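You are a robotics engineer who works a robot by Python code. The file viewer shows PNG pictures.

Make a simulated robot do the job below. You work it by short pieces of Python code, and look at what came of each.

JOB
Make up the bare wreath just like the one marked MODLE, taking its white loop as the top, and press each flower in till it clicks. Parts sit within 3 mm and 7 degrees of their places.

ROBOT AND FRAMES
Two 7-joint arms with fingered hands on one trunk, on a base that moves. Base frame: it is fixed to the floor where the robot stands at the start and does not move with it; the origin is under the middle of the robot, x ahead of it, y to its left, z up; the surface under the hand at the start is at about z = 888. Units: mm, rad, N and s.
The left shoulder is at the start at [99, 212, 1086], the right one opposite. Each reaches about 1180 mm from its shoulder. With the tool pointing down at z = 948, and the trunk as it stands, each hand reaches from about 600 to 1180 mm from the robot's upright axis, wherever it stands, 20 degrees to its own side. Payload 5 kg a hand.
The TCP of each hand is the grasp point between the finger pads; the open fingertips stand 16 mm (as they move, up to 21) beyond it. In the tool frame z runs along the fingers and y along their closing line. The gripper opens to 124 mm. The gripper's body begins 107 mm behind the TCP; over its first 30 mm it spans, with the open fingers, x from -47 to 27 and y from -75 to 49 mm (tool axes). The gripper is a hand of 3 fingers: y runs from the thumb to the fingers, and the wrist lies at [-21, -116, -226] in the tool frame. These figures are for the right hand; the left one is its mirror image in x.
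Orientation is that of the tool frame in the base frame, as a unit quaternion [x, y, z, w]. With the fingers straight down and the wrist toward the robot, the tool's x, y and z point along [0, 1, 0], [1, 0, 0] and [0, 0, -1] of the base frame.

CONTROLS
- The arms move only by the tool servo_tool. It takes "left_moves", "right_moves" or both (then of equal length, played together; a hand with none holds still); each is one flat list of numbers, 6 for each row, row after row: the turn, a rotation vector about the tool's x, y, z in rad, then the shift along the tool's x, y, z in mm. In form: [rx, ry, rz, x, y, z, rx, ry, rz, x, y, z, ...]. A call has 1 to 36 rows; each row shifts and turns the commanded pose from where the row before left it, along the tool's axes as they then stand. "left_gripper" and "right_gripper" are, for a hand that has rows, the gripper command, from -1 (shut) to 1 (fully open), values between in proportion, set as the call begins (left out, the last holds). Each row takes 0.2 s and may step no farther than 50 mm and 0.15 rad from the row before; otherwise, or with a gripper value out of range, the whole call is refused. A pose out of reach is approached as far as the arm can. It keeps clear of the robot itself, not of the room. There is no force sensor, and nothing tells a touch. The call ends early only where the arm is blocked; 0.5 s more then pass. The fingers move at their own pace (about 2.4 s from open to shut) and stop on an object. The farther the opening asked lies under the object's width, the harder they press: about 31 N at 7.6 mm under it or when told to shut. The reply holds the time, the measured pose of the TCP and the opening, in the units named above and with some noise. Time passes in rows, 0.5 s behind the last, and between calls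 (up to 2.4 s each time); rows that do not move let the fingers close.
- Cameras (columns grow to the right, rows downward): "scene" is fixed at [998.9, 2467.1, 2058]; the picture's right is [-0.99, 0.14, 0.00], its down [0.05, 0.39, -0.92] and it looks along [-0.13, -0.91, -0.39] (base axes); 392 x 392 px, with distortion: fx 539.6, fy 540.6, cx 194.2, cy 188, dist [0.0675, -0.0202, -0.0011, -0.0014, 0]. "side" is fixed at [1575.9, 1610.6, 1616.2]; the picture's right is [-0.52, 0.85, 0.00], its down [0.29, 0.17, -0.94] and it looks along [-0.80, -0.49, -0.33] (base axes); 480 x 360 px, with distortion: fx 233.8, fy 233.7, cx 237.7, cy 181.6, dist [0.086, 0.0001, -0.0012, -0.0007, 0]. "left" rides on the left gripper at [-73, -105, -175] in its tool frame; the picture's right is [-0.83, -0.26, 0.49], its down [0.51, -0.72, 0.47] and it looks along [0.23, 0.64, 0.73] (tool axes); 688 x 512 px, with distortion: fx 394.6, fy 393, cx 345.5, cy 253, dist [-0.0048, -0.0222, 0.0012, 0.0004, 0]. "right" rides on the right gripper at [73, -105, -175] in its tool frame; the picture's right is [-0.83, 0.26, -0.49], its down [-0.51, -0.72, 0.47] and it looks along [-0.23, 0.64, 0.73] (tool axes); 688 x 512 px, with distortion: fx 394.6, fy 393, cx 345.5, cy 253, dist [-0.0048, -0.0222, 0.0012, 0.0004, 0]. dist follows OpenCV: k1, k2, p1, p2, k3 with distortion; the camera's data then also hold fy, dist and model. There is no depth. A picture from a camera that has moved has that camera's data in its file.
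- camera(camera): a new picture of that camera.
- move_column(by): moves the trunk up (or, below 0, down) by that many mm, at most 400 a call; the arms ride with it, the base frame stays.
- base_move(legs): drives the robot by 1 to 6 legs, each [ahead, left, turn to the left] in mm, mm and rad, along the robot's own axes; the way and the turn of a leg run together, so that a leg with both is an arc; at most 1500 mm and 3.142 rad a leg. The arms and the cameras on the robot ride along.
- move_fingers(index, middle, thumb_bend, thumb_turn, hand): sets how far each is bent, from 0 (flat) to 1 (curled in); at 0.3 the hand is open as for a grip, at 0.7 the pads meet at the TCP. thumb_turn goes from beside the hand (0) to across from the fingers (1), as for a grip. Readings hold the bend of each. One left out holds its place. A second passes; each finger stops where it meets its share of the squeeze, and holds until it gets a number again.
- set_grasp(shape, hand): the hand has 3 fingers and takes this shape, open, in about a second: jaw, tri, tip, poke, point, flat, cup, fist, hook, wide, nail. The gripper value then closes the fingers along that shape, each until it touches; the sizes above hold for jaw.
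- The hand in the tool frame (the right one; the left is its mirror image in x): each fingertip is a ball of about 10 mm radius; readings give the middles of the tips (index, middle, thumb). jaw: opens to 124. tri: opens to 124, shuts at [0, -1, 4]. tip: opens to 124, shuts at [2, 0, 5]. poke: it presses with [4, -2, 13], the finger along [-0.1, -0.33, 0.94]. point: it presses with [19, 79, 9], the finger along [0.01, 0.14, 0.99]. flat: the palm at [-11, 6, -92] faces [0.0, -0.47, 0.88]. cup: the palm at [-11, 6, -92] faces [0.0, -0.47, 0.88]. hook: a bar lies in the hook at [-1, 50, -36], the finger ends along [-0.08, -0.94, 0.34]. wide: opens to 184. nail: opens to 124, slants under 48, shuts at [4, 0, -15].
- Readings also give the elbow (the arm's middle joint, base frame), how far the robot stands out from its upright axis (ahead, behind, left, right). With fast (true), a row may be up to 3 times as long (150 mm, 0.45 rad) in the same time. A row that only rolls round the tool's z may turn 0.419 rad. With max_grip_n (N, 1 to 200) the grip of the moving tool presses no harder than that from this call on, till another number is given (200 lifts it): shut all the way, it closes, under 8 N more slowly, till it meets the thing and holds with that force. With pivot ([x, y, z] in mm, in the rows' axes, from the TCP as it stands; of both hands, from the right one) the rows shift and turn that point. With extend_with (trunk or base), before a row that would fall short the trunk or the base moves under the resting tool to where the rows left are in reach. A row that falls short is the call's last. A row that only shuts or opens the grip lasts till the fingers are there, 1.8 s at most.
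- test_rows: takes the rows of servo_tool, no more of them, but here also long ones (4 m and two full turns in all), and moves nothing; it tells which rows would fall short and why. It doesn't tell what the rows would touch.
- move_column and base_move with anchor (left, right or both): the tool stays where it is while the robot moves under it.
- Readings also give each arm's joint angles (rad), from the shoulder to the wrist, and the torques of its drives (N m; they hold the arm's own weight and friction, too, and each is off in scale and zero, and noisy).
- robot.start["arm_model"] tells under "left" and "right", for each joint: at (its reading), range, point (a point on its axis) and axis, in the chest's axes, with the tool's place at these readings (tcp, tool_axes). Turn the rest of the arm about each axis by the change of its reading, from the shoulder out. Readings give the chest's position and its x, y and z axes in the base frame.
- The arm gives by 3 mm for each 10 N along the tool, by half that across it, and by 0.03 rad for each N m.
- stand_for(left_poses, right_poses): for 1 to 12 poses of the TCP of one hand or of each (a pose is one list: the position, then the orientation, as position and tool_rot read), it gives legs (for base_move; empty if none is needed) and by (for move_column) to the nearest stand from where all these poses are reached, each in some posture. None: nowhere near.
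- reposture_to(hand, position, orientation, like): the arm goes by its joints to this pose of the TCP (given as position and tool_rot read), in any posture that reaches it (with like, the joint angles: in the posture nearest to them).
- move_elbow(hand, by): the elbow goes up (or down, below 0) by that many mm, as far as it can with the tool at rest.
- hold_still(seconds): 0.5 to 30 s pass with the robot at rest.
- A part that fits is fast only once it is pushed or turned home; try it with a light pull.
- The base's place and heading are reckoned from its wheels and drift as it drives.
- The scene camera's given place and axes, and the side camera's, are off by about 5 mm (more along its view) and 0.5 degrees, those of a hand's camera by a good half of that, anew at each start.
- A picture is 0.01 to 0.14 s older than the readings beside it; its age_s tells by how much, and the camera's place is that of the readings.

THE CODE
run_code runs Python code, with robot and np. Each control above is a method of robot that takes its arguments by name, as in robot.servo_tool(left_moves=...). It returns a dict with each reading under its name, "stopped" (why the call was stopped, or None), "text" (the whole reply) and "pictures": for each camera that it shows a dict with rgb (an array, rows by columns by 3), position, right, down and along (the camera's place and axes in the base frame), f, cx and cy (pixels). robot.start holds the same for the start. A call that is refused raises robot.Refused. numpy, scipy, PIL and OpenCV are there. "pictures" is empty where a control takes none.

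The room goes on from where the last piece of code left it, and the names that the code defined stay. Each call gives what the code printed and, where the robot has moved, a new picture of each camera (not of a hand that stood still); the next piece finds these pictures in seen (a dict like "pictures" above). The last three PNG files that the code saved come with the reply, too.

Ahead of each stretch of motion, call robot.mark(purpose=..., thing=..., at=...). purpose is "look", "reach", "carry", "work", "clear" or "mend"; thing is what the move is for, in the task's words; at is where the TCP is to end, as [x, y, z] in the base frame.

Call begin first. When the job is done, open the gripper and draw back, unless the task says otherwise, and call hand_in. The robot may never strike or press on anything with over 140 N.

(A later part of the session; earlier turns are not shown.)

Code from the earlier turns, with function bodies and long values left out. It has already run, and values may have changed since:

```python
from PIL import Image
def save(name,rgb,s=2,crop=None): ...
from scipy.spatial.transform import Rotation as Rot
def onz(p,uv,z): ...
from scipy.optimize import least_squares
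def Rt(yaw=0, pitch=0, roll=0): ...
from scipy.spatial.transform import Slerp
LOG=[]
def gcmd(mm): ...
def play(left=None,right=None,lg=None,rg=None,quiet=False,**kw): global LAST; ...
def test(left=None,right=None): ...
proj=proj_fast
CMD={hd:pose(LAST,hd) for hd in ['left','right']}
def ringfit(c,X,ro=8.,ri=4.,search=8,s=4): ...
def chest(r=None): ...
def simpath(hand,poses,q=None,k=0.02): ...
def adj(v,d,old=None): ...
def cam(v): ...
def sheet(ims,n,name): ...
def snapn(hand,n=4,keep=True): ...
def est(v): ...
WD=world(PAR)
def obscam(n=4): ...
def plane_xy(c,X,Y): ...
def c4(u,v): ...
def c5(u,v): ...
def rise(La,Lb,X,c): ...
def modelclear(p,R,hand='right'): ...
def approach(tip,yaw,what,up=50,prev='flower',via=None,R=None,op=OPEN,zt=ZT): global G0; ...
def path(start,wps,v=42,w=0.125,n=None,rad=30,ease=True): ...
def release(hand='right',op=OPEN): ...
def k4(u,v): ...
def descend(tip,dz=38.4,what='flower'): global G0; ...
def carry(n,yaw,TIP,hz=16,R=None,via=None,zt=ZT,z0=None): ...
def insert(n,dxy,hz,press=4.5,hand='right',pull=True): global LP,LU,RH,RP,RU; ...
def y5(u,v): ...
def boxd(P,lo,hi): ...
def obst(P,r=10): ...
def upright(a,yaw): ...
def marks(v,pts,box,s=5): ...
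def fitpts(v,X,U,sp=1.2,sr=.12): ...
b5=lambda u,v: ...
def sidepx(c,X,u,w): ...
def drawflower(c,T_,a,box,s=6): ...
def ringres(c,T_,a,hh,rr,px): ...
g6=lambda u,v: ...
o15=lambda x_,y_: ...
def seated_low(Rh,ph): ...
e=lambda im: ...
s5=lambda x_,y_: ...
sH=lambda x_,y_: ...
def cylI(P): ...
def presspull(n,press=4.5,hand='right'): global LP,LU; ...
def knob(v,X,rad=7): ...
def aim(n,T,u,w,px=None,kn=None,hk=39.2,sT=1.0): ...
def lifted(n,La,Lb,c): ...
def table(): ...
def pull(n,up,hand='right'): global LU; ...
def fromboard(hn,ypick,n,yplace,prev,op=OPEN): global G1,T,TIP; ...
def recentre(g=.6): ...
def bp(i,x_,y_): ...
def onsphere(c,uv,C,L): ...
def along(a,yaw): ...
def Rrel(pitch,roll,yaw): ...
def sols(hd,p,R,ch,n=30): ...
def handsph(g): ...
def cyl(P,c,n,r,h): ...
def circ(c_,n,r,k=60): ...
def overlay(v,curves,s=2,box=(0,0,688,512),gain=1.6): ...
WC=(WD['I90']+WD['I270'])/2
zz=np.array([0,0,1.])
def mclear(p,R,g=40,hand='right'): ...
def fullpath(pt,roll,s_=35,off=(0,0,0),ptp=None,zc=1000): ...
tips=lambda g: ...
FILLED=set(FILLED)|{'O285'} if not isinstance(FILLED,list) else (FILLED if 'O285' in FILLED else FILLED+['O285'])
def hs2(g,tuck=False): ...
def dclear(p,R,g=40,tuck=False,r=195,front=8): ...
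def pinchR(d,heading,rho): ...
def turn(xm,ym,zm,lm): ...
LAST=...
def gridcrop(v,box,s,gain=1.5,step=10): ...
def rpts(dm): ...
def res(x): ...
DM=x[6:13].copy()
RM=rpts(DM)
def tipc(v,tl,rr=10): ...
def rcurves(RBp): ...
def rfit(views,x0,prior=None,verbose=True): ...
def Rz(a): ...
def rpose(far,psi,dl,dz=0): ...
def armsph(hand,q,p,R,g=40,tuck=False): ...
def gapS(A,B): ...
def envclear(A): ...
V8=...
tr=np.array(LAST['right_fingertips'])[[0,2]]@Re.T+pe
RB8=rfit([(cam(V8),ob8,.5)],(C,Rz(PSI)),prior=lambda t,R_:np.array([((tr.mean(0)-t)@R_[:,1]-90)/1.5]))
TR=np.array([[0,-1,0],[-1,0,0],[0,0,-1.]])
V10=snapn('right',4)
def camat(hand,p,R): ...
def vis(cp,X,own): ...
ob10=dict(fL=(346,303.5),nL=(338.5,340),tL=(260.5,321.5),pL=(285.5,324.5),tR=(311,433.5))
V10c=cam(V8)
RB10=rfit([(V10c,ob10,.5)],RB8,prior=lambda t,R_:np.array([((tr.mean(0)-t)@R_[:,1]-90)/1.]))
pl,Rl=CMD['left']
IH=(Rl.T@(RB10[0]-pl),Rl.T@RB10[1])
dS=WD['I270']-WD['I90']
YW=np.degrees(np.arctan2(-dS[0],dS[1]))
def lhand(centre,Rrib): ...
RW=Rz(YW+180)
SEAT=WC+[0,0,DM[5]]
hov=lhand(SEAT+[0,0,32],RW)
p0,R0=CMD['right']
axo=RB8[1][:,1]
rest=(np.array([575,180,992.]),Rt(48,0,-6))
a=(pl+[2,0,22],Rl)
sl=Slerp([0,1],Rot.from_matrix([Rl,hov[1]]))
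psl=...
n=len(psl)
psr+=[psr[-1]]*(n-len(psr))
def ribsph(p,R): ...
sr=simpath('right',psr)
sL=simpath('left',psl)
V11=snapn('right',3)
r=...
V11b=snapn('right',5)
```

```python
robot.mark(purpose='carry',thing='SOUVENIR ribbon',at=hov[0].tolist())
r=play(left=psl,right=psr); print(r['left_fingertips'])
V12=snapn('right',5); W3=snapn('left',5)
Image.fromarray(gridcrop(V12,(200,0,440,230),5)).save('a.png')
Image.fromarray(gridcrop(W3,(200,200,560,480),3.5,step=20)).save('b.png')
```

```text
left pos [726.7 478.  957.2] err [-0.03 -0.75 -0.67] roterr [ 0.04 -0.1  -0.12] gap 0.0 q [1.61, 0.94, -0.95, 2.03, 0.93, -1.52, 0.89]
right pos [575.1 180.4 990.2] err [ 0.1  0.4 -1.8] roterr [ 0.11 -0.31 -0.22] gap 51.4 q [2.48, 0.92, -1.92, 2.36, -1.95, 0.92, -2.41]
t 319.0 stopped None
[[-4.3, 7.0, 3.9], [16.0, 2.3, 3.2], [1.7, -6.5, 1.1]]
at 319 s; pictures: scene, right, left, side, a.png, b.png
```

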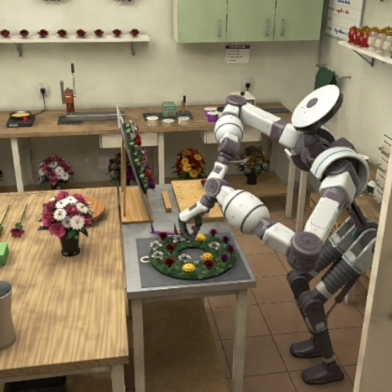

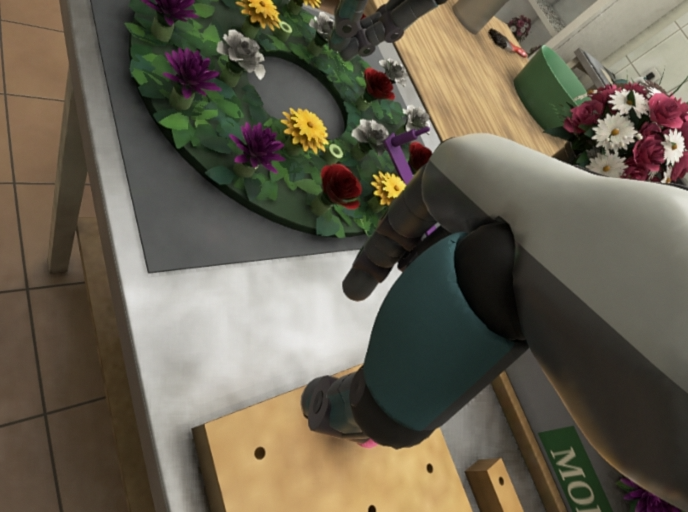

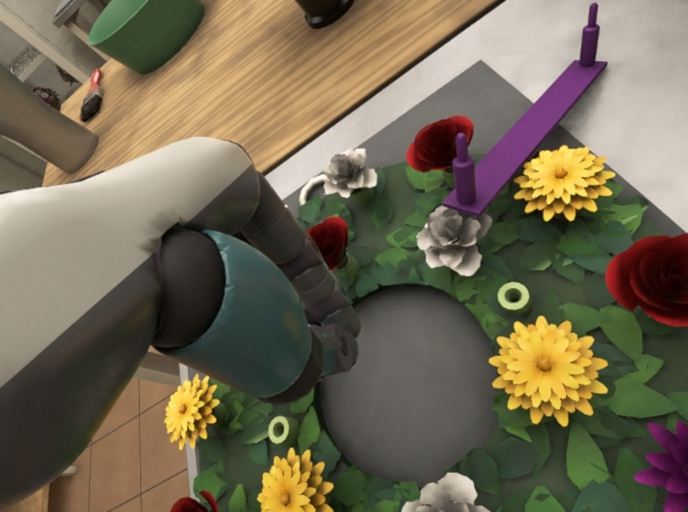

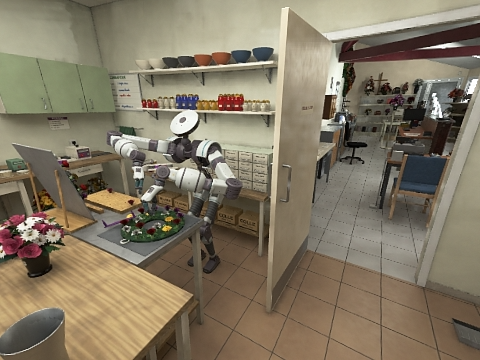

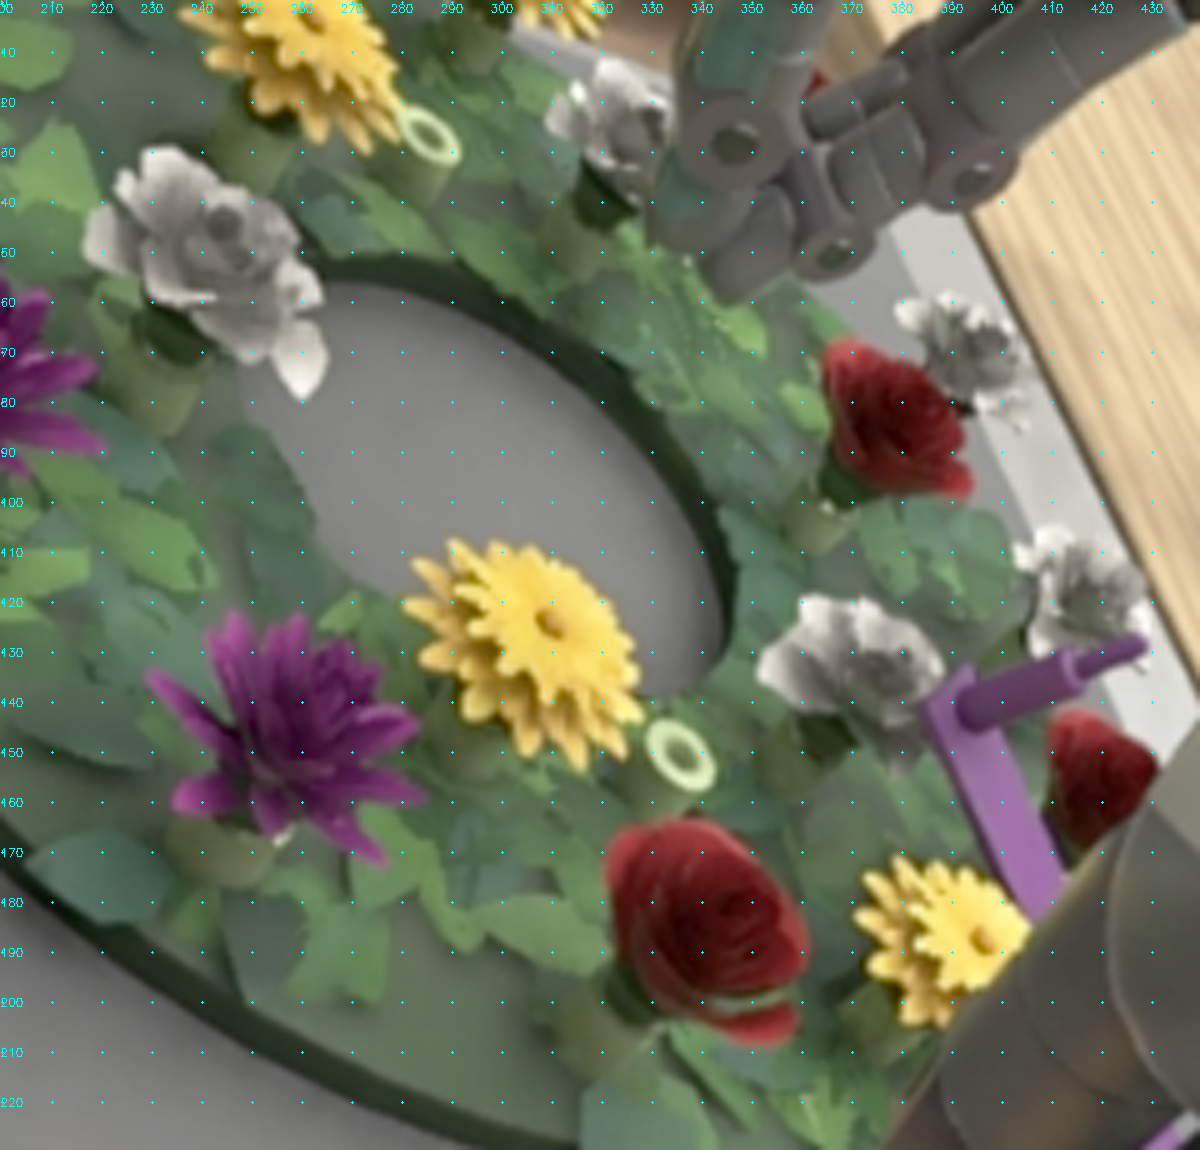

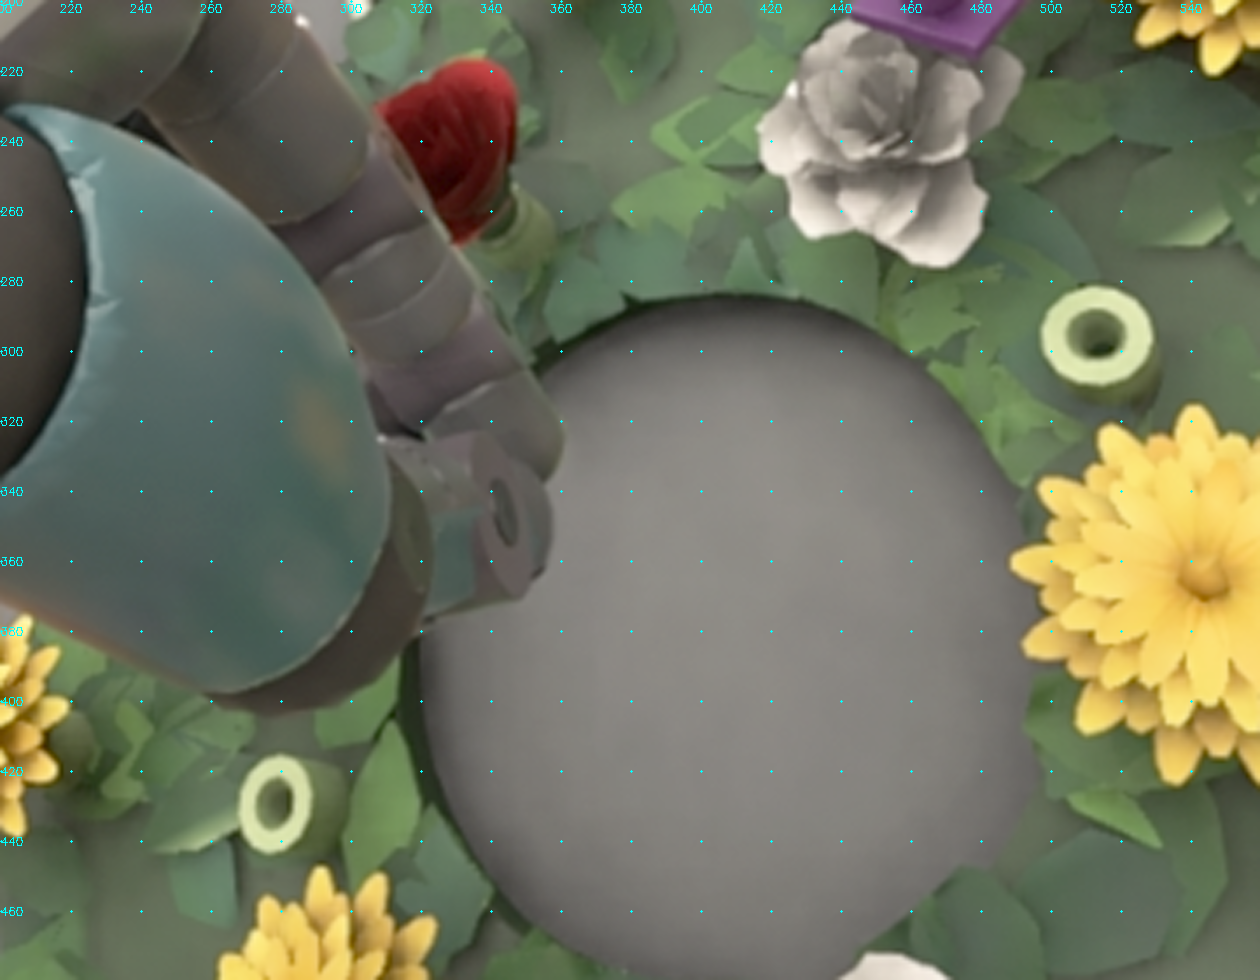

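```python
W3=snapn('left',6); V12=snapn('right',6)
sheet([gridcrop(W3,(425,120,525,230),7),gridcrop(W3,(555,0,645,110),7)],2,'a.png')
sheet([gridcrop(V12,(370,115,450,190),9),gridcrop(V12,(405,205,465,255),9)],2,'b.png')
for v in (W3,V12):
    b=cam(v)
    for m in ('I90','I270'):
        uv,q=ringfit(b|{'rgb':v['rgb']},WD[m],ro=9.1,ri=4.3,search=10); print(v['hand'],m,uv,q,proj(b,WD[m]),onz(b,uv,WD[m][2])-WD[m])
sc=robot.camera(camera='scene')['pictures']['scene']; save('c.png',sc['rgb'],9,(130,205,245,290))
```

```text
left I90 [512.71 295.3 ] 0.9666434526443481 [[512.03 294.41]] [[-0.7  -0.03  0.  ]]
left I270 [278.08 429.  ] 0.9631853103637695 [[277.44 425.15]] [[-2.69  0.13  0.  ]]
right I90 [335.98 150.79] 0.8168157339096069 [[335.26 150.82]] [[1.11 0.17 0.  ]]
right I270 [285.31  26.62] 0.645034909248352 [[285.83  27.38]] [[-0.39  1.13  0.  ]]
at 319 s; pictures: a.png, b.png, c.png
```

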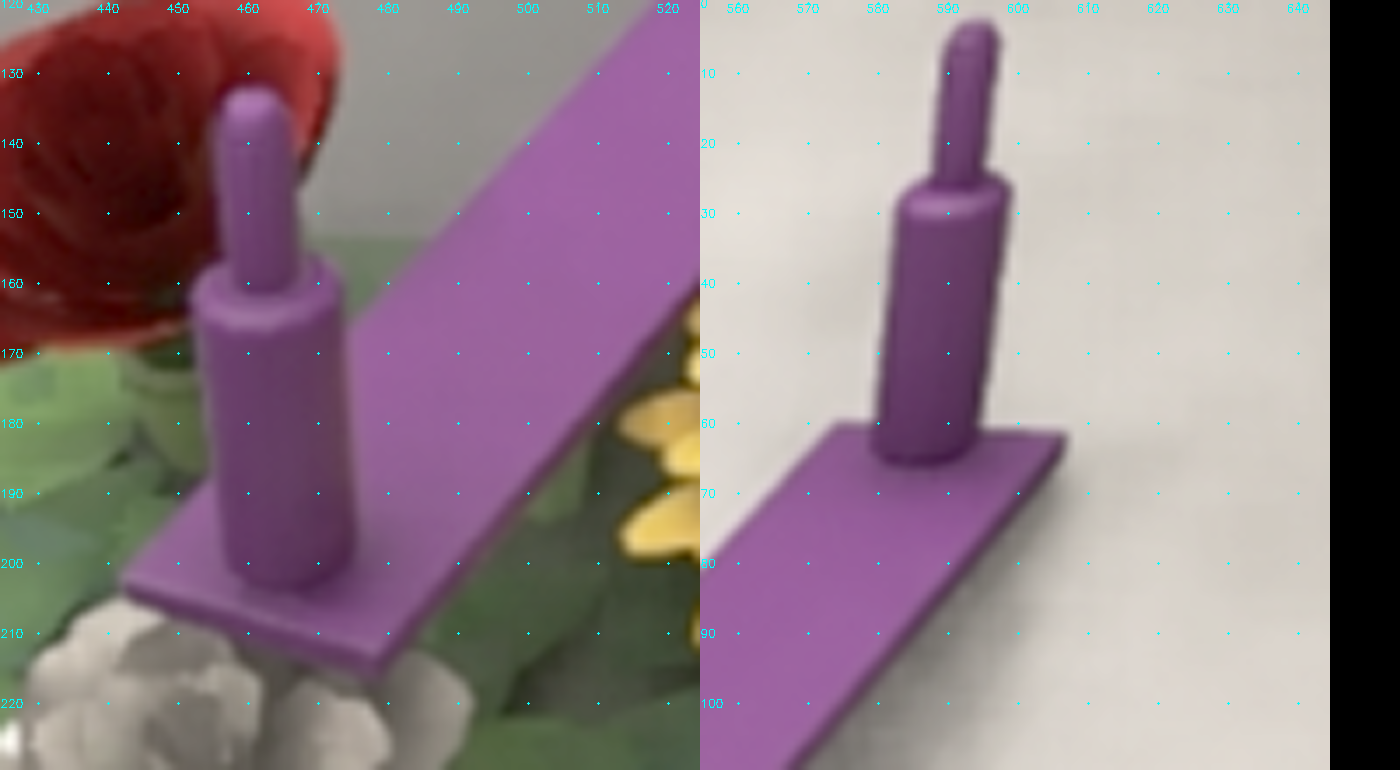

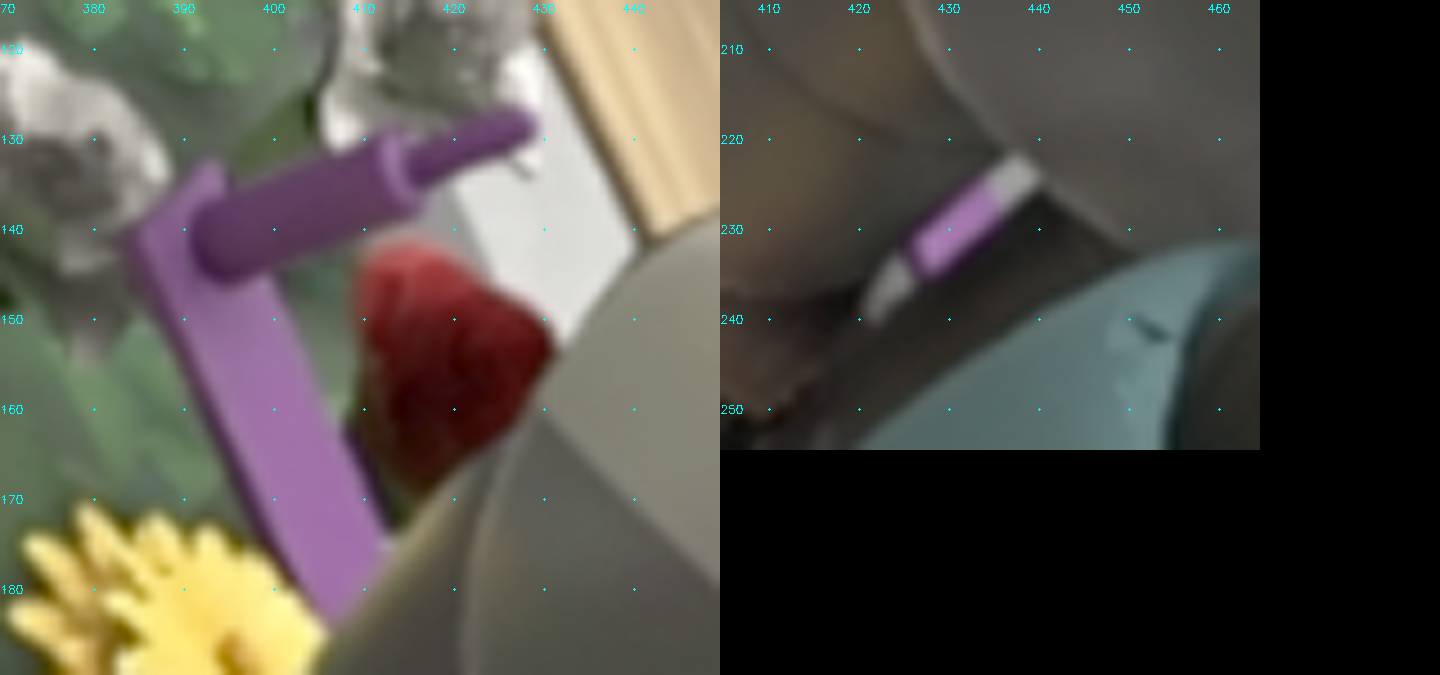

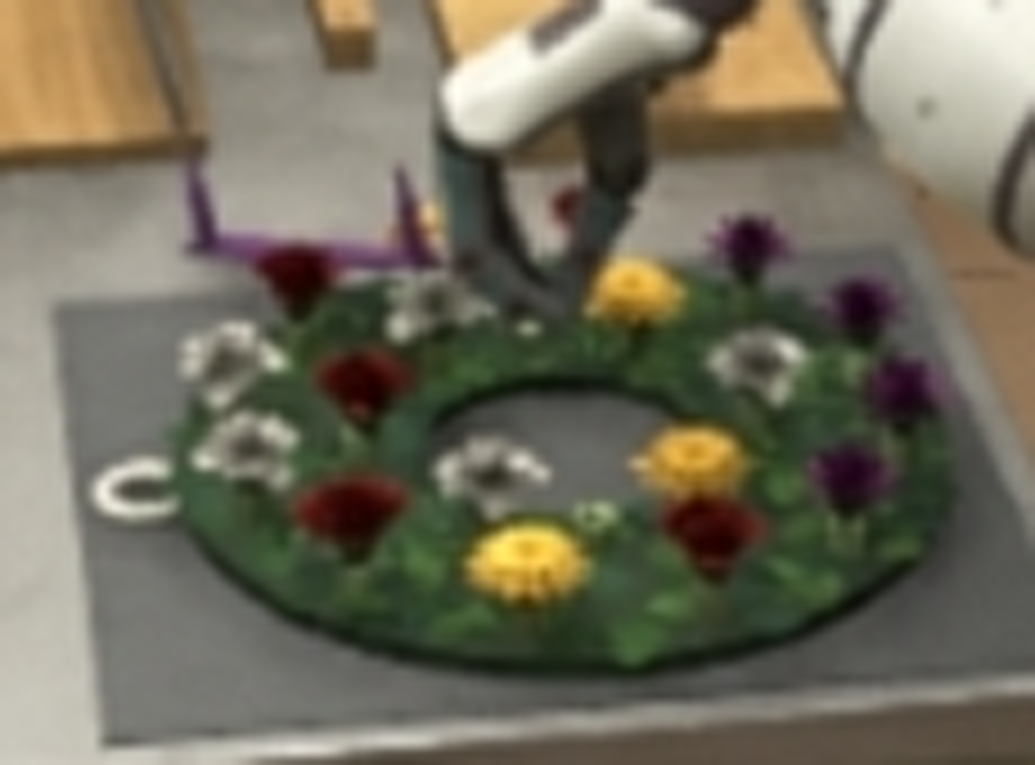

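```python
RM['qL']=np.array([0,92,-3.6]); RM['qR']=np.array([0,-92,-3.6])
obW=dict(bfL=(478,213.5),bnL=(442,202.3),bfR=(607,61.6),bnR=(574,60),tL=(460.5,137.3),pL=(463,160.3),tR=(593.4,6.3),pR=(590.8,26.6),qL=(465.6,198.5),qR=(586.5,62.5))
obV=dict(tL=(426.5,128.7),pL=(414,134),bfL=(385.3,140.3),bnL=(393.3,131.7),qL=(394,141.3))
sockW={'I90':(512.71,295.3),'I270':(278.08,429.)}; sockV={'I90':(335.98,150.79),'I270':(285.31,26.62)}
W3.pop('fit',None); V12.pop('fit',None); bW,bV=cam(W3),cam(V12)
R00=Rz(30)@Rot.from_euler('x',17,degrees=True).as_matrix()@np.diag([-1,1,-1.])
def f(x):
    R_=Rot.from_rotvec(np.radians(x[3:6])).as_matrix()@R00; o=[]
    for b,d,ob,so,sp,sr in ((bW,x[6:12],obW,sockW,2,.5),(bV,x[12:18],obV,sockV,1,.15)):
        c=adj(b,d); o+=[((proj(c,np.array([RM[k] for k in ob])@R_.T+x[:3])-np.array(list(ob.values())))/.5).ravel(),
          ((proj(c,np.array([WD[k]+np.r_[x[18:20],0] for k in so]))-np.array(list(so.values())))/.3).ravel(),d/[sp,sp,sp,sr,sr,sr]]
    low=(np.array([[12.5,-99.5,0],[-12.5,-99.5,0]])@R_.T+x[:3])[:,2]
    return np.concatenate(o+[x[18:20]/1.,[(low.min()-860)/.7]])
s=least_squares(f,np.r_[815,310,890,np.zeros(17)]); x=s.x; print(x,np.abs(s.fun).max())
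RD1=(x[:3].copy(),Rot.from_rotvec(np.radians(x[3:6])).as_matrix()@R00)
print(RD1[1]); print({k:(RD1[1]@v_+RD1[0]).round(1) for k,v_ in RM.items()})
W3['fit']=adj(bW,x[6:12]); V12['fit']=adj(bV,x[12:18])
print('left est',est(W3)[0]-CMD['left'][0],np.degrees(Rot.from_matrix(est(W3)[1]@CMD['left'][1].T).as_rotvec()))
print('right est',est(V12)[0]-CMD['right'][0],np.degrees(Rot.from_matrix(est(V12)[1]@CMD['right'][1].T).as_rotvec()))
for k in ('I60','O75','O45'): print(k,WD[k],(WD[k]+[0,0,25]-RD1[0])@RD1[1])
```

```text
[824.16 306.76 893.28   2.39   0.92   2.48   1.1   -0.11   0.94   0.34  -0.07   0.49  -0.56  -0.42   0.56  -0.12  -0.     0.14  -0.06  -0.53] 3.6262372185873346
[[-0.84 -0.51 -0.17]
 [-0.54  0.79  0.29]
 [-0.01  0.33 -0.94]]
{'fL': array([763.6, 380.4, 926.7]), 'nL': array([782.7, 392.5, 926.9]), 'tL': array([785.6, 366.2, 968.8]), 'pL': array([783.1, 370.4, 954.8]), 'bnL': array([784.9, 391.3, 930. ]), 'bfL': array([763.7, 377.8, 929.8]), 'fR': array([865.6, 221. , 859.6]), 'nR': array([884.7, 233.2, 859.8]), 'tR': array([879.1, 220.1, 907.3]), 'pR': array([876.6, 224.4, 893.3]), 'bnR': array([885.8, 233.6, 863.6]), 'bfR': array([864.7, 220.2, 863.4]), 'qL': array([778. , 378.8, 927.4]), 'qR': array([871.5, 232.7, 865.9])}
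left est [ 1.38 -1.86 -0.95] [ 0.31 -0.26 -0.62]
right est [-0.7   0.74 -1.79] [ 0.05 -0.14 -0.3 ]
I60 [771.39 397.56 891.7 ] [ -4.4  106.72  13.03]
O75 [766.46 325.24 891.7 ] [38.58 51.82 -6.79]
O45 [837.49 367.8  891.7 ] [-44.19  49.51  -6.92]
at 319 s; pictures: none, as the robot has not moved
```

```python
tD,RD_=RD1
Rp=np.stack([RD_[:,1],-RD_[:,0],RD_[:,2]],1); print(Rp,np.linalg.det(Rp))   # tool x toward the high end, tool z down the post
PIN=np.array([0,92,-21.]); pinW=RD_@PIN+tD; pP=pinW-Rp@[0,-1,4]; print(pinW,pP)
def Rhang(h,sig):
    """right tool orientation: ribbon rises toward heading h at slope sig"""
    a,s_=np.radians(h),np.radians(sig); x_=np.array([np.cos(a)*np.cos(s_),np.sin(a)*np.cos(s_),np.sin(s_)]); y_=np.array([np.sin(a),-np.cos(a),0]); return np.stack([x_,y_,np.cross(x_,y_)],1)
print(np.degrees(Rot.from_matrix(Rhang(122.8,19.3)@Rp.T).magnitude()))
HR=100; PH=np.array([665,255,1150.])
wp=[(np.array([795,345,998.]),Rhang(121,40)),(np.array([770,288,1050.]),Rhang(115,58)),(np.array([730,258,1100.]),Rhang(107,72)),(PH,Rhang(HR,82))]
pre=(pP-Rp[:,2]*28-Rp[:,0]*14,Rp)
app=path(CMD['right'],[(pre[0]+[-25,-50,25],Rp),pre],v=35)
ps=app+path(pre,[(pP,Rp)],v=10)+path((pP,Rp),wp,v=22,w=.09,rad=40)
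sr=simpath('right',ps); AL=armsph('left',LAST['left_joint angles'],*CMD['left'],5)
for i in range(0,len(ps),2):
    B=armsph('right',sr[i][1],*ps[i],30); print(i,ps[i][0].round(),round(sr[i][0],1),sr[i][1],round(gapS(AL,B)),envclear(B))
print(test(right=ps)[:300])
# left candidates
Rrib=Rhang(HR,82)@Rp.T@RD_; cen=PH+Rhang(HR,82)@[0,-1,4]-Rrib@PIN; print(cen,Rrib)
for nm,T_ in (('one',TR),('two',TR@np.diag([-1,-1,1]))):
    RLh=Rrib@T_; print(nm,'y axis',RLh[:,1],'z',RLh[:,2])
    o=sols('left',cen,RLh,chest(),14); print([(round(a,2),b.round(2).tolist(),c.round().tolist()) for a,b,c in o[:3]])
```

```text
[[-0.51  0.84 -0.17]
 [ 0.79  0.54  0.29]
 [ 0.33  0.01 -0.94]] 0.9999999999999999
[781.05 373.78 943.82] [782.58 373.18 947.6 ]
0.6042623400979872
0 [591. 190. 992.] 0.0 [ 2.41  0.91 -1.84  2.31 -1.92  0.93 -2.43] 139 {'model': 229, 'wreath': 112, 'door': 908, 'table': 91, 'easel': 264}
2 [648. 226. 993.] 0.0 [ 2.3   0.83 -1.74  2.13 -1.84  0.9  -2.43] 115 {'model': 188, 'wreath': 70, 'door': 902, 'table': 117, 'easel': 219}
4 [705. 263. 994.] 0.0 [ 2.22  0.74 -1.67  1.95 -1.75  0.87 -2.43] 122 {'model': 152, 'wreath': 54, 'door': 903, 'table': 116, 'easel': 187}
6 [761. 301. 993.] 0.0 [ 2.15  0.64 -1.61  1.76 -1.67  0.84 -2.44] 98 {'model': 114, 'wreath': 45, 'door': 909, 'table': 113, 'easel': 159}
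8 [790. 346. 973.] 0.0 [ 2.1   0.53 -1.6   1.64 -1.68  0.83 -2.44] 65 {'model': 104, 'wreath': 26, 'door': 887, 'table': 94, 'easel': 159}
10 [793. 357. 966.] 0.0 [ 2.09  0.51 -1.59  1.62 -1.7   0.83 -2.44] 55 {'model': 107, 'wreath': 18, 'door': 879, 'table': 86, 'easel': 161}
12 [786. 368. 954.] 0.0 [ 2.07  0.5  -1.59  1.63 -1.74  0.82 -2.4 ] 42 {'model': 115, 'wreath': 6, 'door': 866, 'table': 74, 'easel': 169}
14 [783. 373. 948.] 0.0 [ 2.06  0.49 -1.59  1.64 -1.76  0.82 -2.39] 35 {'model': 118, 'wreath': 0, 'door': 859, 'table': 68, 'easel': 173}
16 [787. 363. 966.] 0.0 [ 2.03  0.53 -1.53  1.61 -1.62  0.79 -2.47] 71 {'model': 89, 'wreath': 17, 'door': 894, 'table': 85, 'easel': 148}
18 [791. 348. 990.] 0.0 [ 1.96  0.57 -1.42  1.58 -1.46  0.79 -2.57] 83 {'model': 56, 'wreath': 39, 'door': 916, 'table': 107, 'easel': 120}
20 [ 786.  326. 1016.] 0.0 [ 1.87  0.63 -1.31  1.6  -1.36  0.78 -2.58] 101 {'model': 45, 'wreath': 63, 'door': 932, 'table': 131, 'easel': 107}
22 [ 773.  298. 1042.] 0.0 [ 1.79  0.7  -1.19  1.66 -1.29  0.76 -2.55] 123 {'model': 46, 'wreath': 89, 'door': 945, 'table': 138, 'easel': 103}
24 [ 754.  276. 1070.] 0.0 [ 1.7   0.78 -1.1   1.76 -1.26  0.68 -2.45] 140 {'model': 59, 'wreath': 118, 'door': 951, 'table': 129, 'easel': 109}
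26 [ 729.  262. 1098.] 0.0 [ 1.63  0.85 -1.04  1.88 -1.28  0.56 -2.3 ] 129 {'model': 76, 'wreath': 147, 'door': 947, 'table': 130, 'easel': 130}
28 [ 698.  257. 1125.] 0.0 [ 1.62  0.93 -1.05  2.   -1.38  0.44 -2.11] 117 {'model': 104, 'wreath': 173, 'door': 935, 'table': 155, 'easel': 167}
30 [ 670.  255. 1146.] 0.0 [ 1.64  0.99 -1.08  2.11 -1.56  0.33 -1.84] 112 {'model': 134, 'wreath': 195, 'door': 921, 'table': 173, 'easel': 201}
every row is in reach
right fingertips at the last pose, as now bent (base frame): [[698.0, 266.0, 1148.0], [670.0, 197.0, 1143.0], [627.0, 252.0, 1148.0]]
[ 661.94  266.6  1055.42] [[-0.98 -0.02 -0.17]
 [-0.17  0.14  0.98]
 [ 0.    0.99 -0.14]]
one y axis [ 0.98  0.17 -0.  ] z [ 0.17 -0.98  0.14]
[(np.float64(0.27), [0.91, 0.8, -0.62, 2.24, 0.2, -0.29, 2.35], [237.0, 790.0, 879.0]), (np.float64(0.27), [1.64, 1.06, -1.51, 2.24, 2.27, 0.51, 0.56], [322.0, 858.0, 1073.0]), (np.float64(0.27), [0.69, 0.39, -0.23, 2.24, 0.93, -0.59, 1.35], [184.0, 633.0, 755.0])]
two y axis [-0.98 -0.17  0.  ] z [ 0.17 -0.98  0.14]
[(np.float64(0.74), [2.02, 0.86, -1.75, 1.67, 0.12, 1.27, -0.38], [419.0, 799.0, 1154.0]), (np.float64(0.74), [1.68, 0.85, -1.28, 1.67, -0.16, 1.27, -0.13], [398.0, 795.0, 1058.0]), (np.float64(0.64), [2.14, 0.84, -1.93, 1.67, 0.22, 1.28, -0.47], [428.0, 792.0, 1190.0])]
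at 319 s; pictures: scene, side
```

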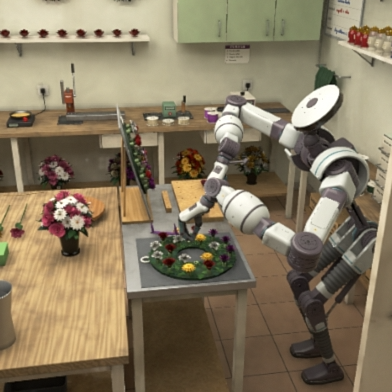

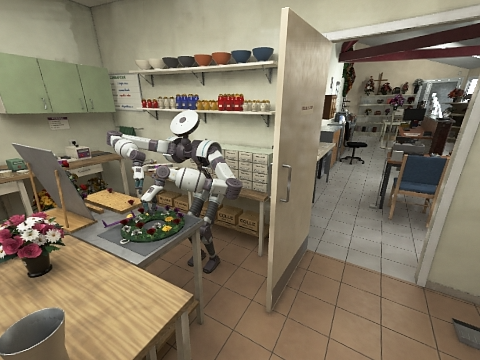

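```python
CMD['right']=(CMD['right'][0]+[-.4,.5,-1.6],Slerp([0,1],Rot.from_matrix([CMD['right'][1],est(V12)[1]]))(.7).as_matrix())
pre=(pP-Rp[:,2]*34-Rp[:,0]*10,Rp)
app=path(CMD['right'],[(pre[0]+[-30,-55,22],Rp),pre],v=30)
t=test(right=app); print(len(app),t[:60])
if 'every row' in t:
    robot.mark(purpose='mend',thing='SOUVENIR ribbon that slipped, take it by its post',at=pP.tolist())
    LAST=r=robot.set_grasp(shape='tri',hand='right'); LOG.append(r); print(r['right_fingertips'],r['right_bend'],r['right_finger_gap'])
    r=play(right=app,rg=gcmd(32)); print(r['right_fingertips'],r['right_bend'])
    V13=snapn('right',5); W4=snapn('left',5); W4['fit']=cam(W3)
    pe,Re=est(V13); tr=np.array(r['right_fingertips'])@Re.T+pe; print((tr-tD)@RD_)
    def balls(c,X,rr=9.5): return [(circ(x_,(x_-c['position'])/np.linalg.norm(x_-c['position']),rr),(255,255,0)) for x_ in X]
    def dcurves(RBp):
        t_,R_=RBp; f=lambda ks:np.array([RM[k] for k in ks])@R_.T+t_
        return [(f(['bfL','bfR','bnR','bnL','bfL']),(0,255,255)),(f(['tL','pL','qL']),(0,255,0)),(f(['tR','pR','qR']),(0,255,0))]
    Image.fromarray(overlay(V13,balls(cam(V13),tr)+dcurves(RD1),4,(200,230,480,490),1.3)).save('a.png')
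    Image.fromarray(overlay(W4,balls(cam(W4),tr)+dcurves(RD1),4,(360,0,660,240),1.3)).save('b.png')
```

```text
12 every row is in reach
right fingertips at the last pose, as 
[[12.0, 70.5, 3.6], [-12.9, 62.8, 5.6], [0.6, -72.0, 1.7]] [0.3, 0.36, 0.3, 0.97] 119.7
right pos [792.9 355.5 975.5] err [-0.65 -0.01 -0.8 ] roterr [-0.33  0.04  0.31] gap 31.3 q [2.25, 0.5, -1.8, 1.62, -1.56, 0.7, -2.44]
t 322.8 stopped None
[[12.2, 24.9, 5.4], [-12.2, 26.1, 4.3], [0.4, -26.9, 3.9]] [0.6, 0.6, 0.6, 1.0]
[[-25.39  93.41 -53.16]
 [-26.67  69.02 -54.35]
 [ 26.36  81.46 -55.01]]
at 323 s; pictures: scene, right, side, a.png, b.png
```

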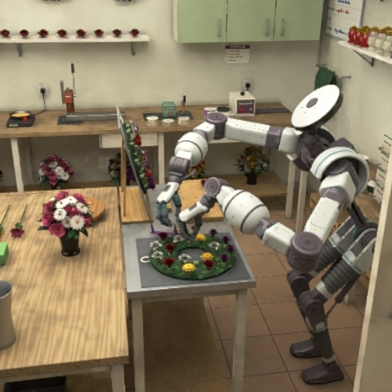

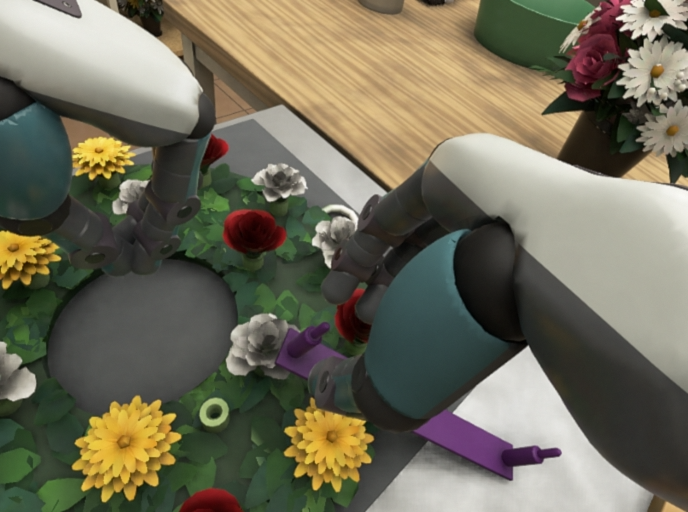

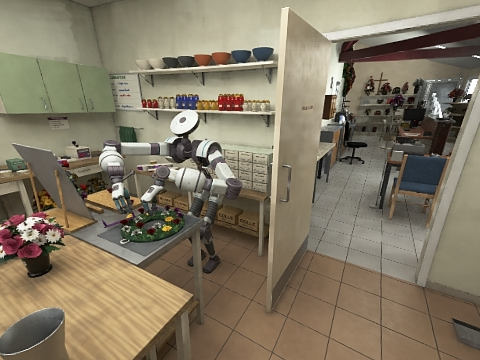

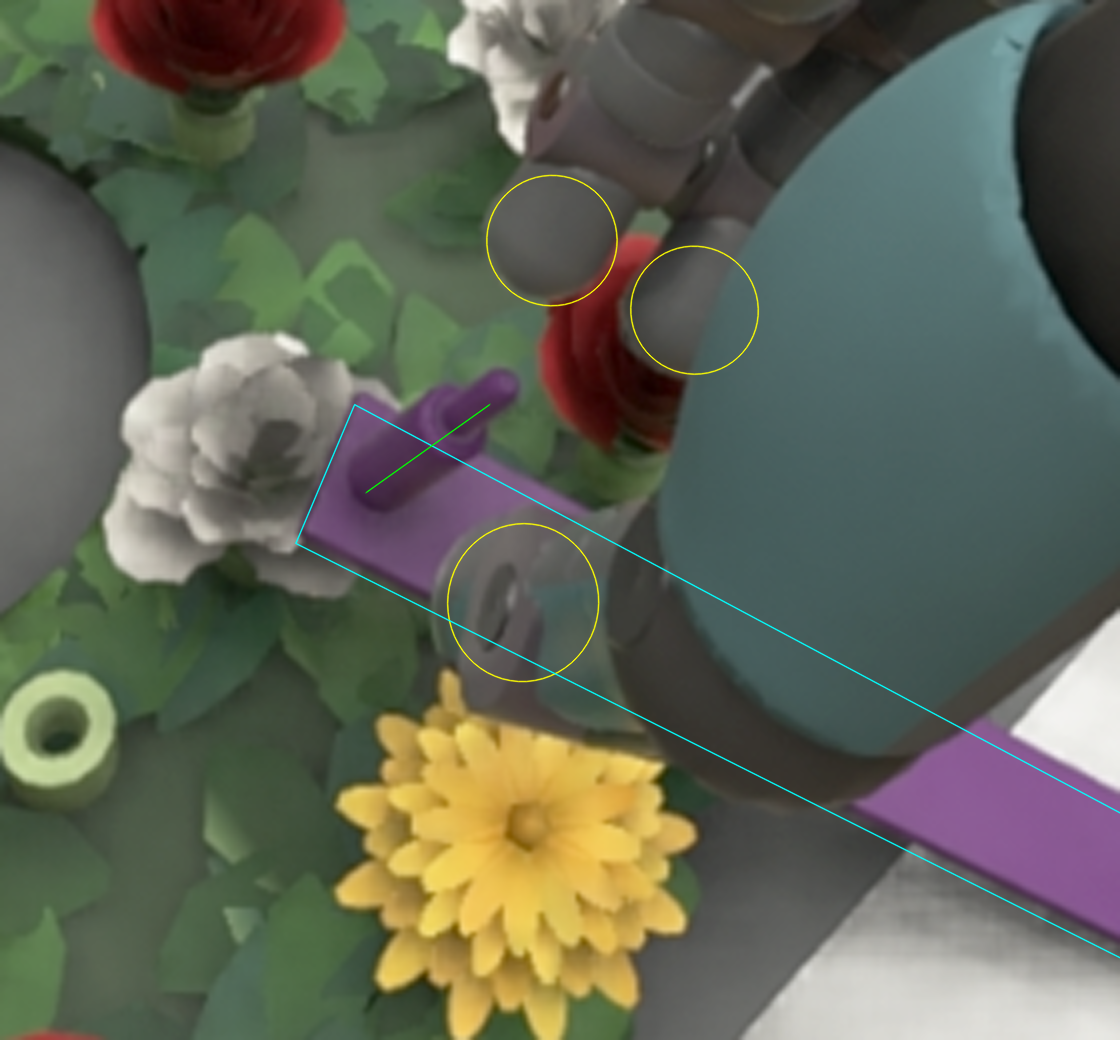

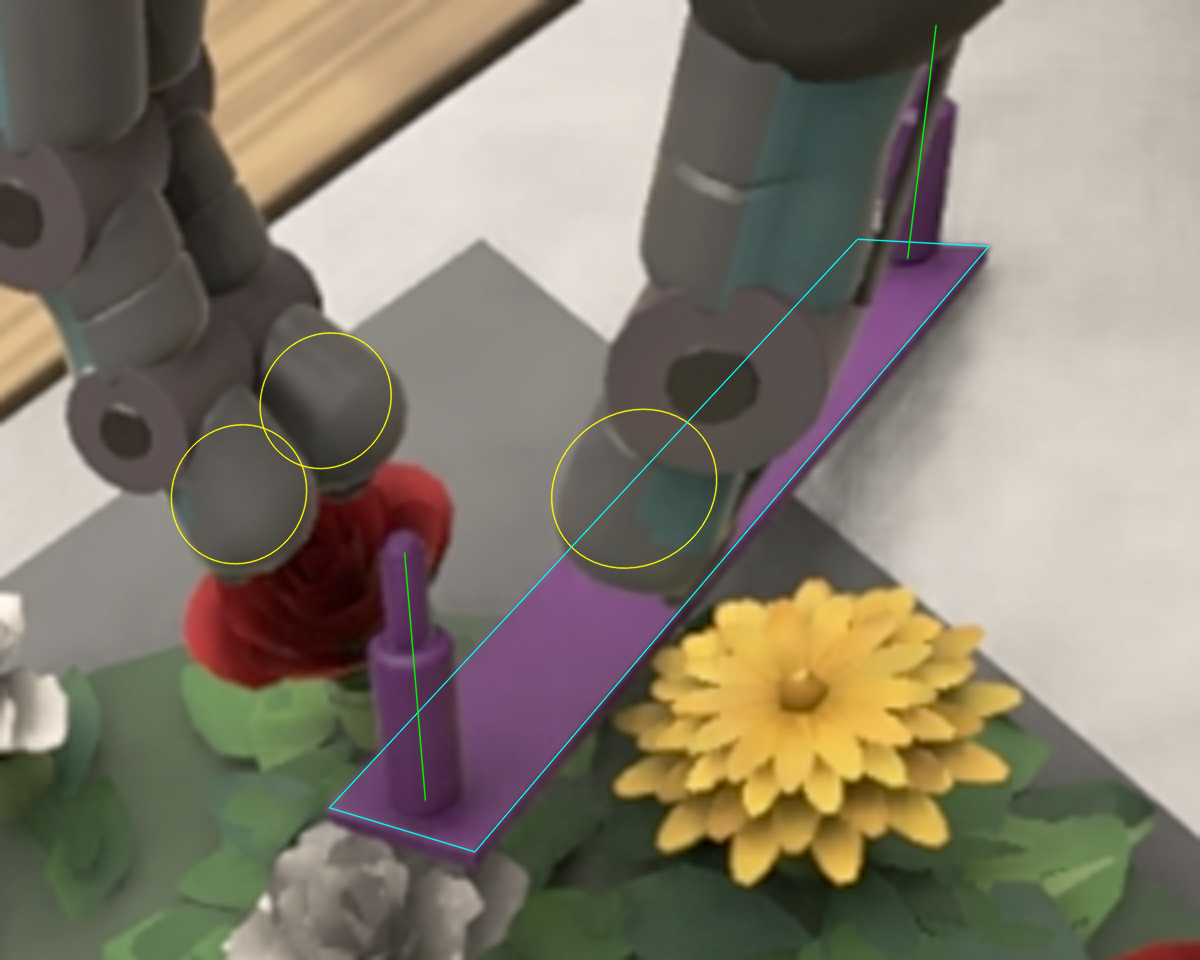

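```python
sheet([gridcrop(V13,(265,310,345,385),9),gridcrop(V13,(490,425,570,500),9)],2,'a.png')
Image.fromarray(gridcrop(W4,(390,65,560,170),7)).save('b.png')
print(ringfit(cam(V13)|{'rgb':V13['rgb']},WD['I90'],ro=9.1,ri=4.3,search=10),proj(cam(V13),WD['I90']), ringfit(cam(W4)|{'rgb':W4['rgb']},WD['I90'],ro=9.1,ri=4.3,search=10))
```

```text
(array([213.74, 411.51]), 0.9544329643249512) [[211.1  413.53]] (array([512.51, 295.3 ]), 0.9661641120910645)
at 323 s; pictures: a.png, b.png
```

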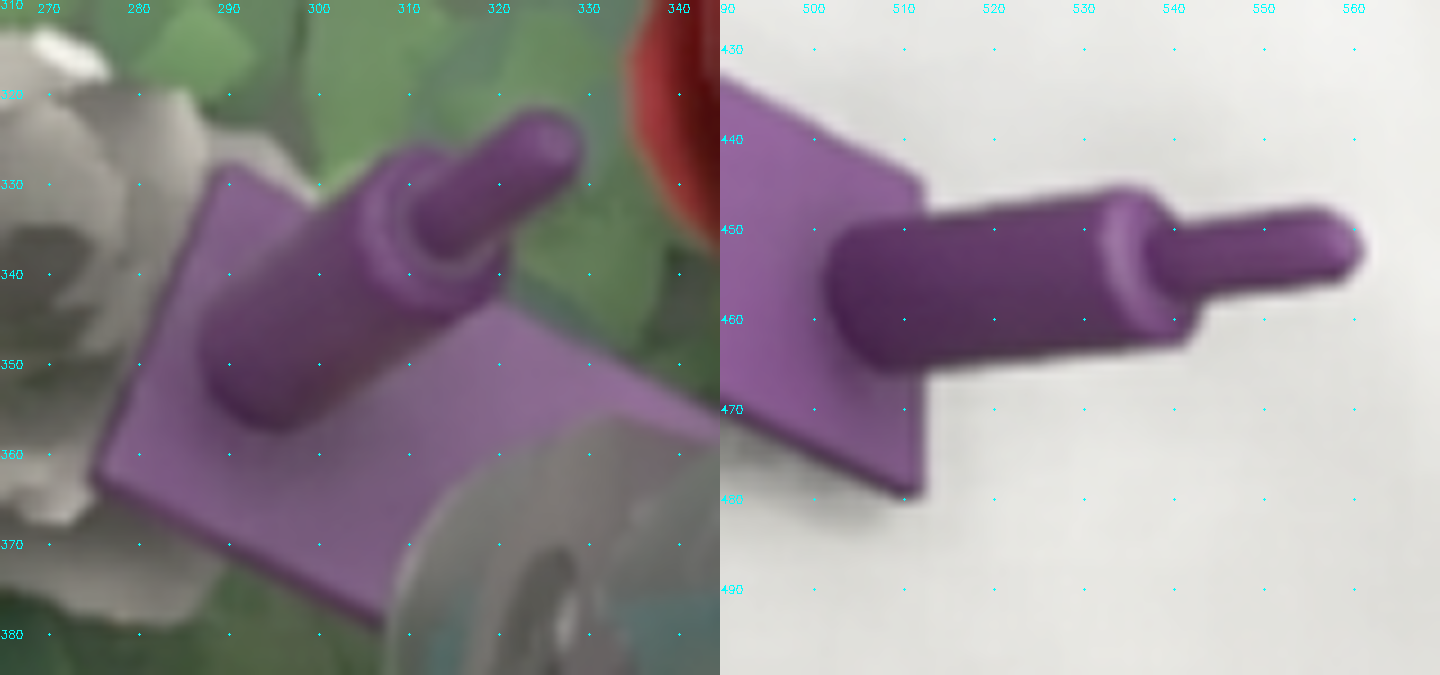

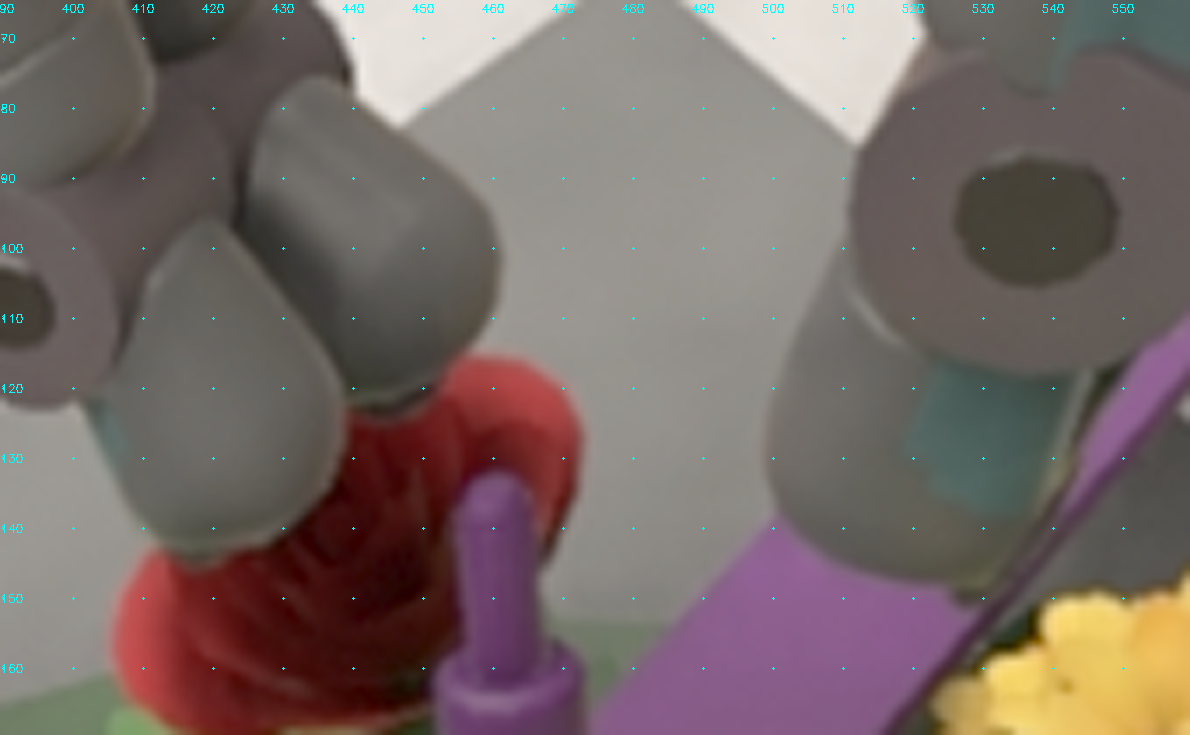

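```python
ob13=dict(tL=(324.5,326.3),pL=(313,335),qL=(295,349),bnL=(289.3,327.3),bfL=(275.8,362),tR=(557,452),pR=(537.7,454),qR=(507.7,457.5),bnR=(512.2,444),bfR=(512.3,478.7))
V13.pop('fit',None); b13=cam(V13); FT=np.array([[12.2,25.3,5],[-12.2,25.8,4.8],[.3,-26.9,3.6]])
def f(x):
    R_=Rot.from_rotvec(np.radians(x[3:6])).as_matrix()@RD_; o=[]; cs=[]
    for b,d,ob,so,sp,sr in ((bW,x[6:12],obW,sockW,2,.5),(bV,x[12:18],obV,sockV,1,.15),(b13,x[20:26],ob13,{'I90':(213.74,411.51)},1.2,.2)):
        c=adj(b,d); cs.append(c); o+=[((proj(c,np.array([RM[k] for k in ob])@R_.T+x[:3])-np.array(list(ob.values())))/.5).ravel(),
          ((proj(c,np.array([WD[k]+np.r_[x[18:20],0] for k in so]))-np.array(list(so.values())))/.3).ravel(),d/[sp,sp,sp,sr,sr,sr]]
    pe,Re=est(dict(V13,fit=cs[2])); o.append(((proj(cs[0],FT@Re.T+pe)-[(421.5,126),(444,103.5),(520.5,127)])/1.2).ravel())
    low=(np.array([[12.5,-99.5,0],[-12.5,-99.5,0]])@R_.T+x[:3])[:,2]
    return np.concatenate(o+[x[18:20]/1.,[(low.min()-860)/.7]])
s=least_squares(f,np.r_[tD,np.zeros(23)]); x=s.x; print(x,np.abs(s.fun).max(),np.sqrt((s.fun**2).mean()))
RD2=(x[:3].copy(),Rot.from_rotvec(np.radians(x[3:6])).as_matrix()@RD_); V13['fit']=adj(b13,x[20:26]); W3['fit']=adj(bW,x[6:12])
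pe,Re=est(V13); pinT=Re.T@(RD2[1]@PIN+RD2[0]-pe); print('post in tool',pinT,'axis',Re.T@RD2[1][:,2],'long',Re.T@RD2[1][:,1],'est-cmd',pe-CMD['right'][0])
want=np.array([0,2.3,4.6]); p0,R0=CMD['right']; tg=p0+R0@(pinT-want); print(tg)
ps=path(CMD['right'],[(tg-R0[:,2]*17,R0),(tg,R0)],v=9,rad=10); print(len(ps),test(right=ps)[:40])
if np.abs(s.fun).max()<5:
    robot.mark(purpose='mend',thing='SOUVENIR ribbon that slipped, take it by its post',at=tg.tolist())
    r=play(right=ps); print(r['right_fingertips'])
    V14=snapn('right',4); W5=snapn('left',4); W5['fit']=cam(W3)
    pe2=pe+(tg-p0); tr=np.array(r['right_fingertips'])@Re.T+pe2
    Image.fromarray(overlay(W5,balls(cam(W5),tr)+dcurves(RD2),5,(370,80,570,250),1.3)).save('b.png')
    Image.fromarray(gridcrop(V14,(280,270,420,400),6)).save('a.png')
```

```text
[825.15 306.95 893.24   0.04  -0.13   0.12   1.63  -0.28   1.17   0.38  -0.24   0.41  -0.4   -0.42   0.59  -0.13   0.03   0.15   0.46  -0.5   -1.15   1.25   0.75  -0.19
   0.09   0.27] 4.013047849867576 1.1221141202329215
post in tool [10.9   1.63 35.81] axis [0.   0.01 1.  ] long [ 1.   -0.01 -0.  ] est-cmd [-1.28 -1.24 -2.38]
[782.05 372.74 950.52]
6 every row is in reach
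right fingertips a
right pos [781.6 372.9 948.8] err [-0.45  0.16 -1.72] roterr [-0.33  0.04  0.31] gap 31.5 q [2.23, 0.47, -1.83, 1.64, -1.64, 0.66, -2.36]
t 324.3 stopped None
[[12.2, 24.9, 5.4], [-12.2, 26.1, 4.3], [0.4, -26.9, 3.9]]
at 324 s; pictures: scene, right, side, b.png, a.png
```

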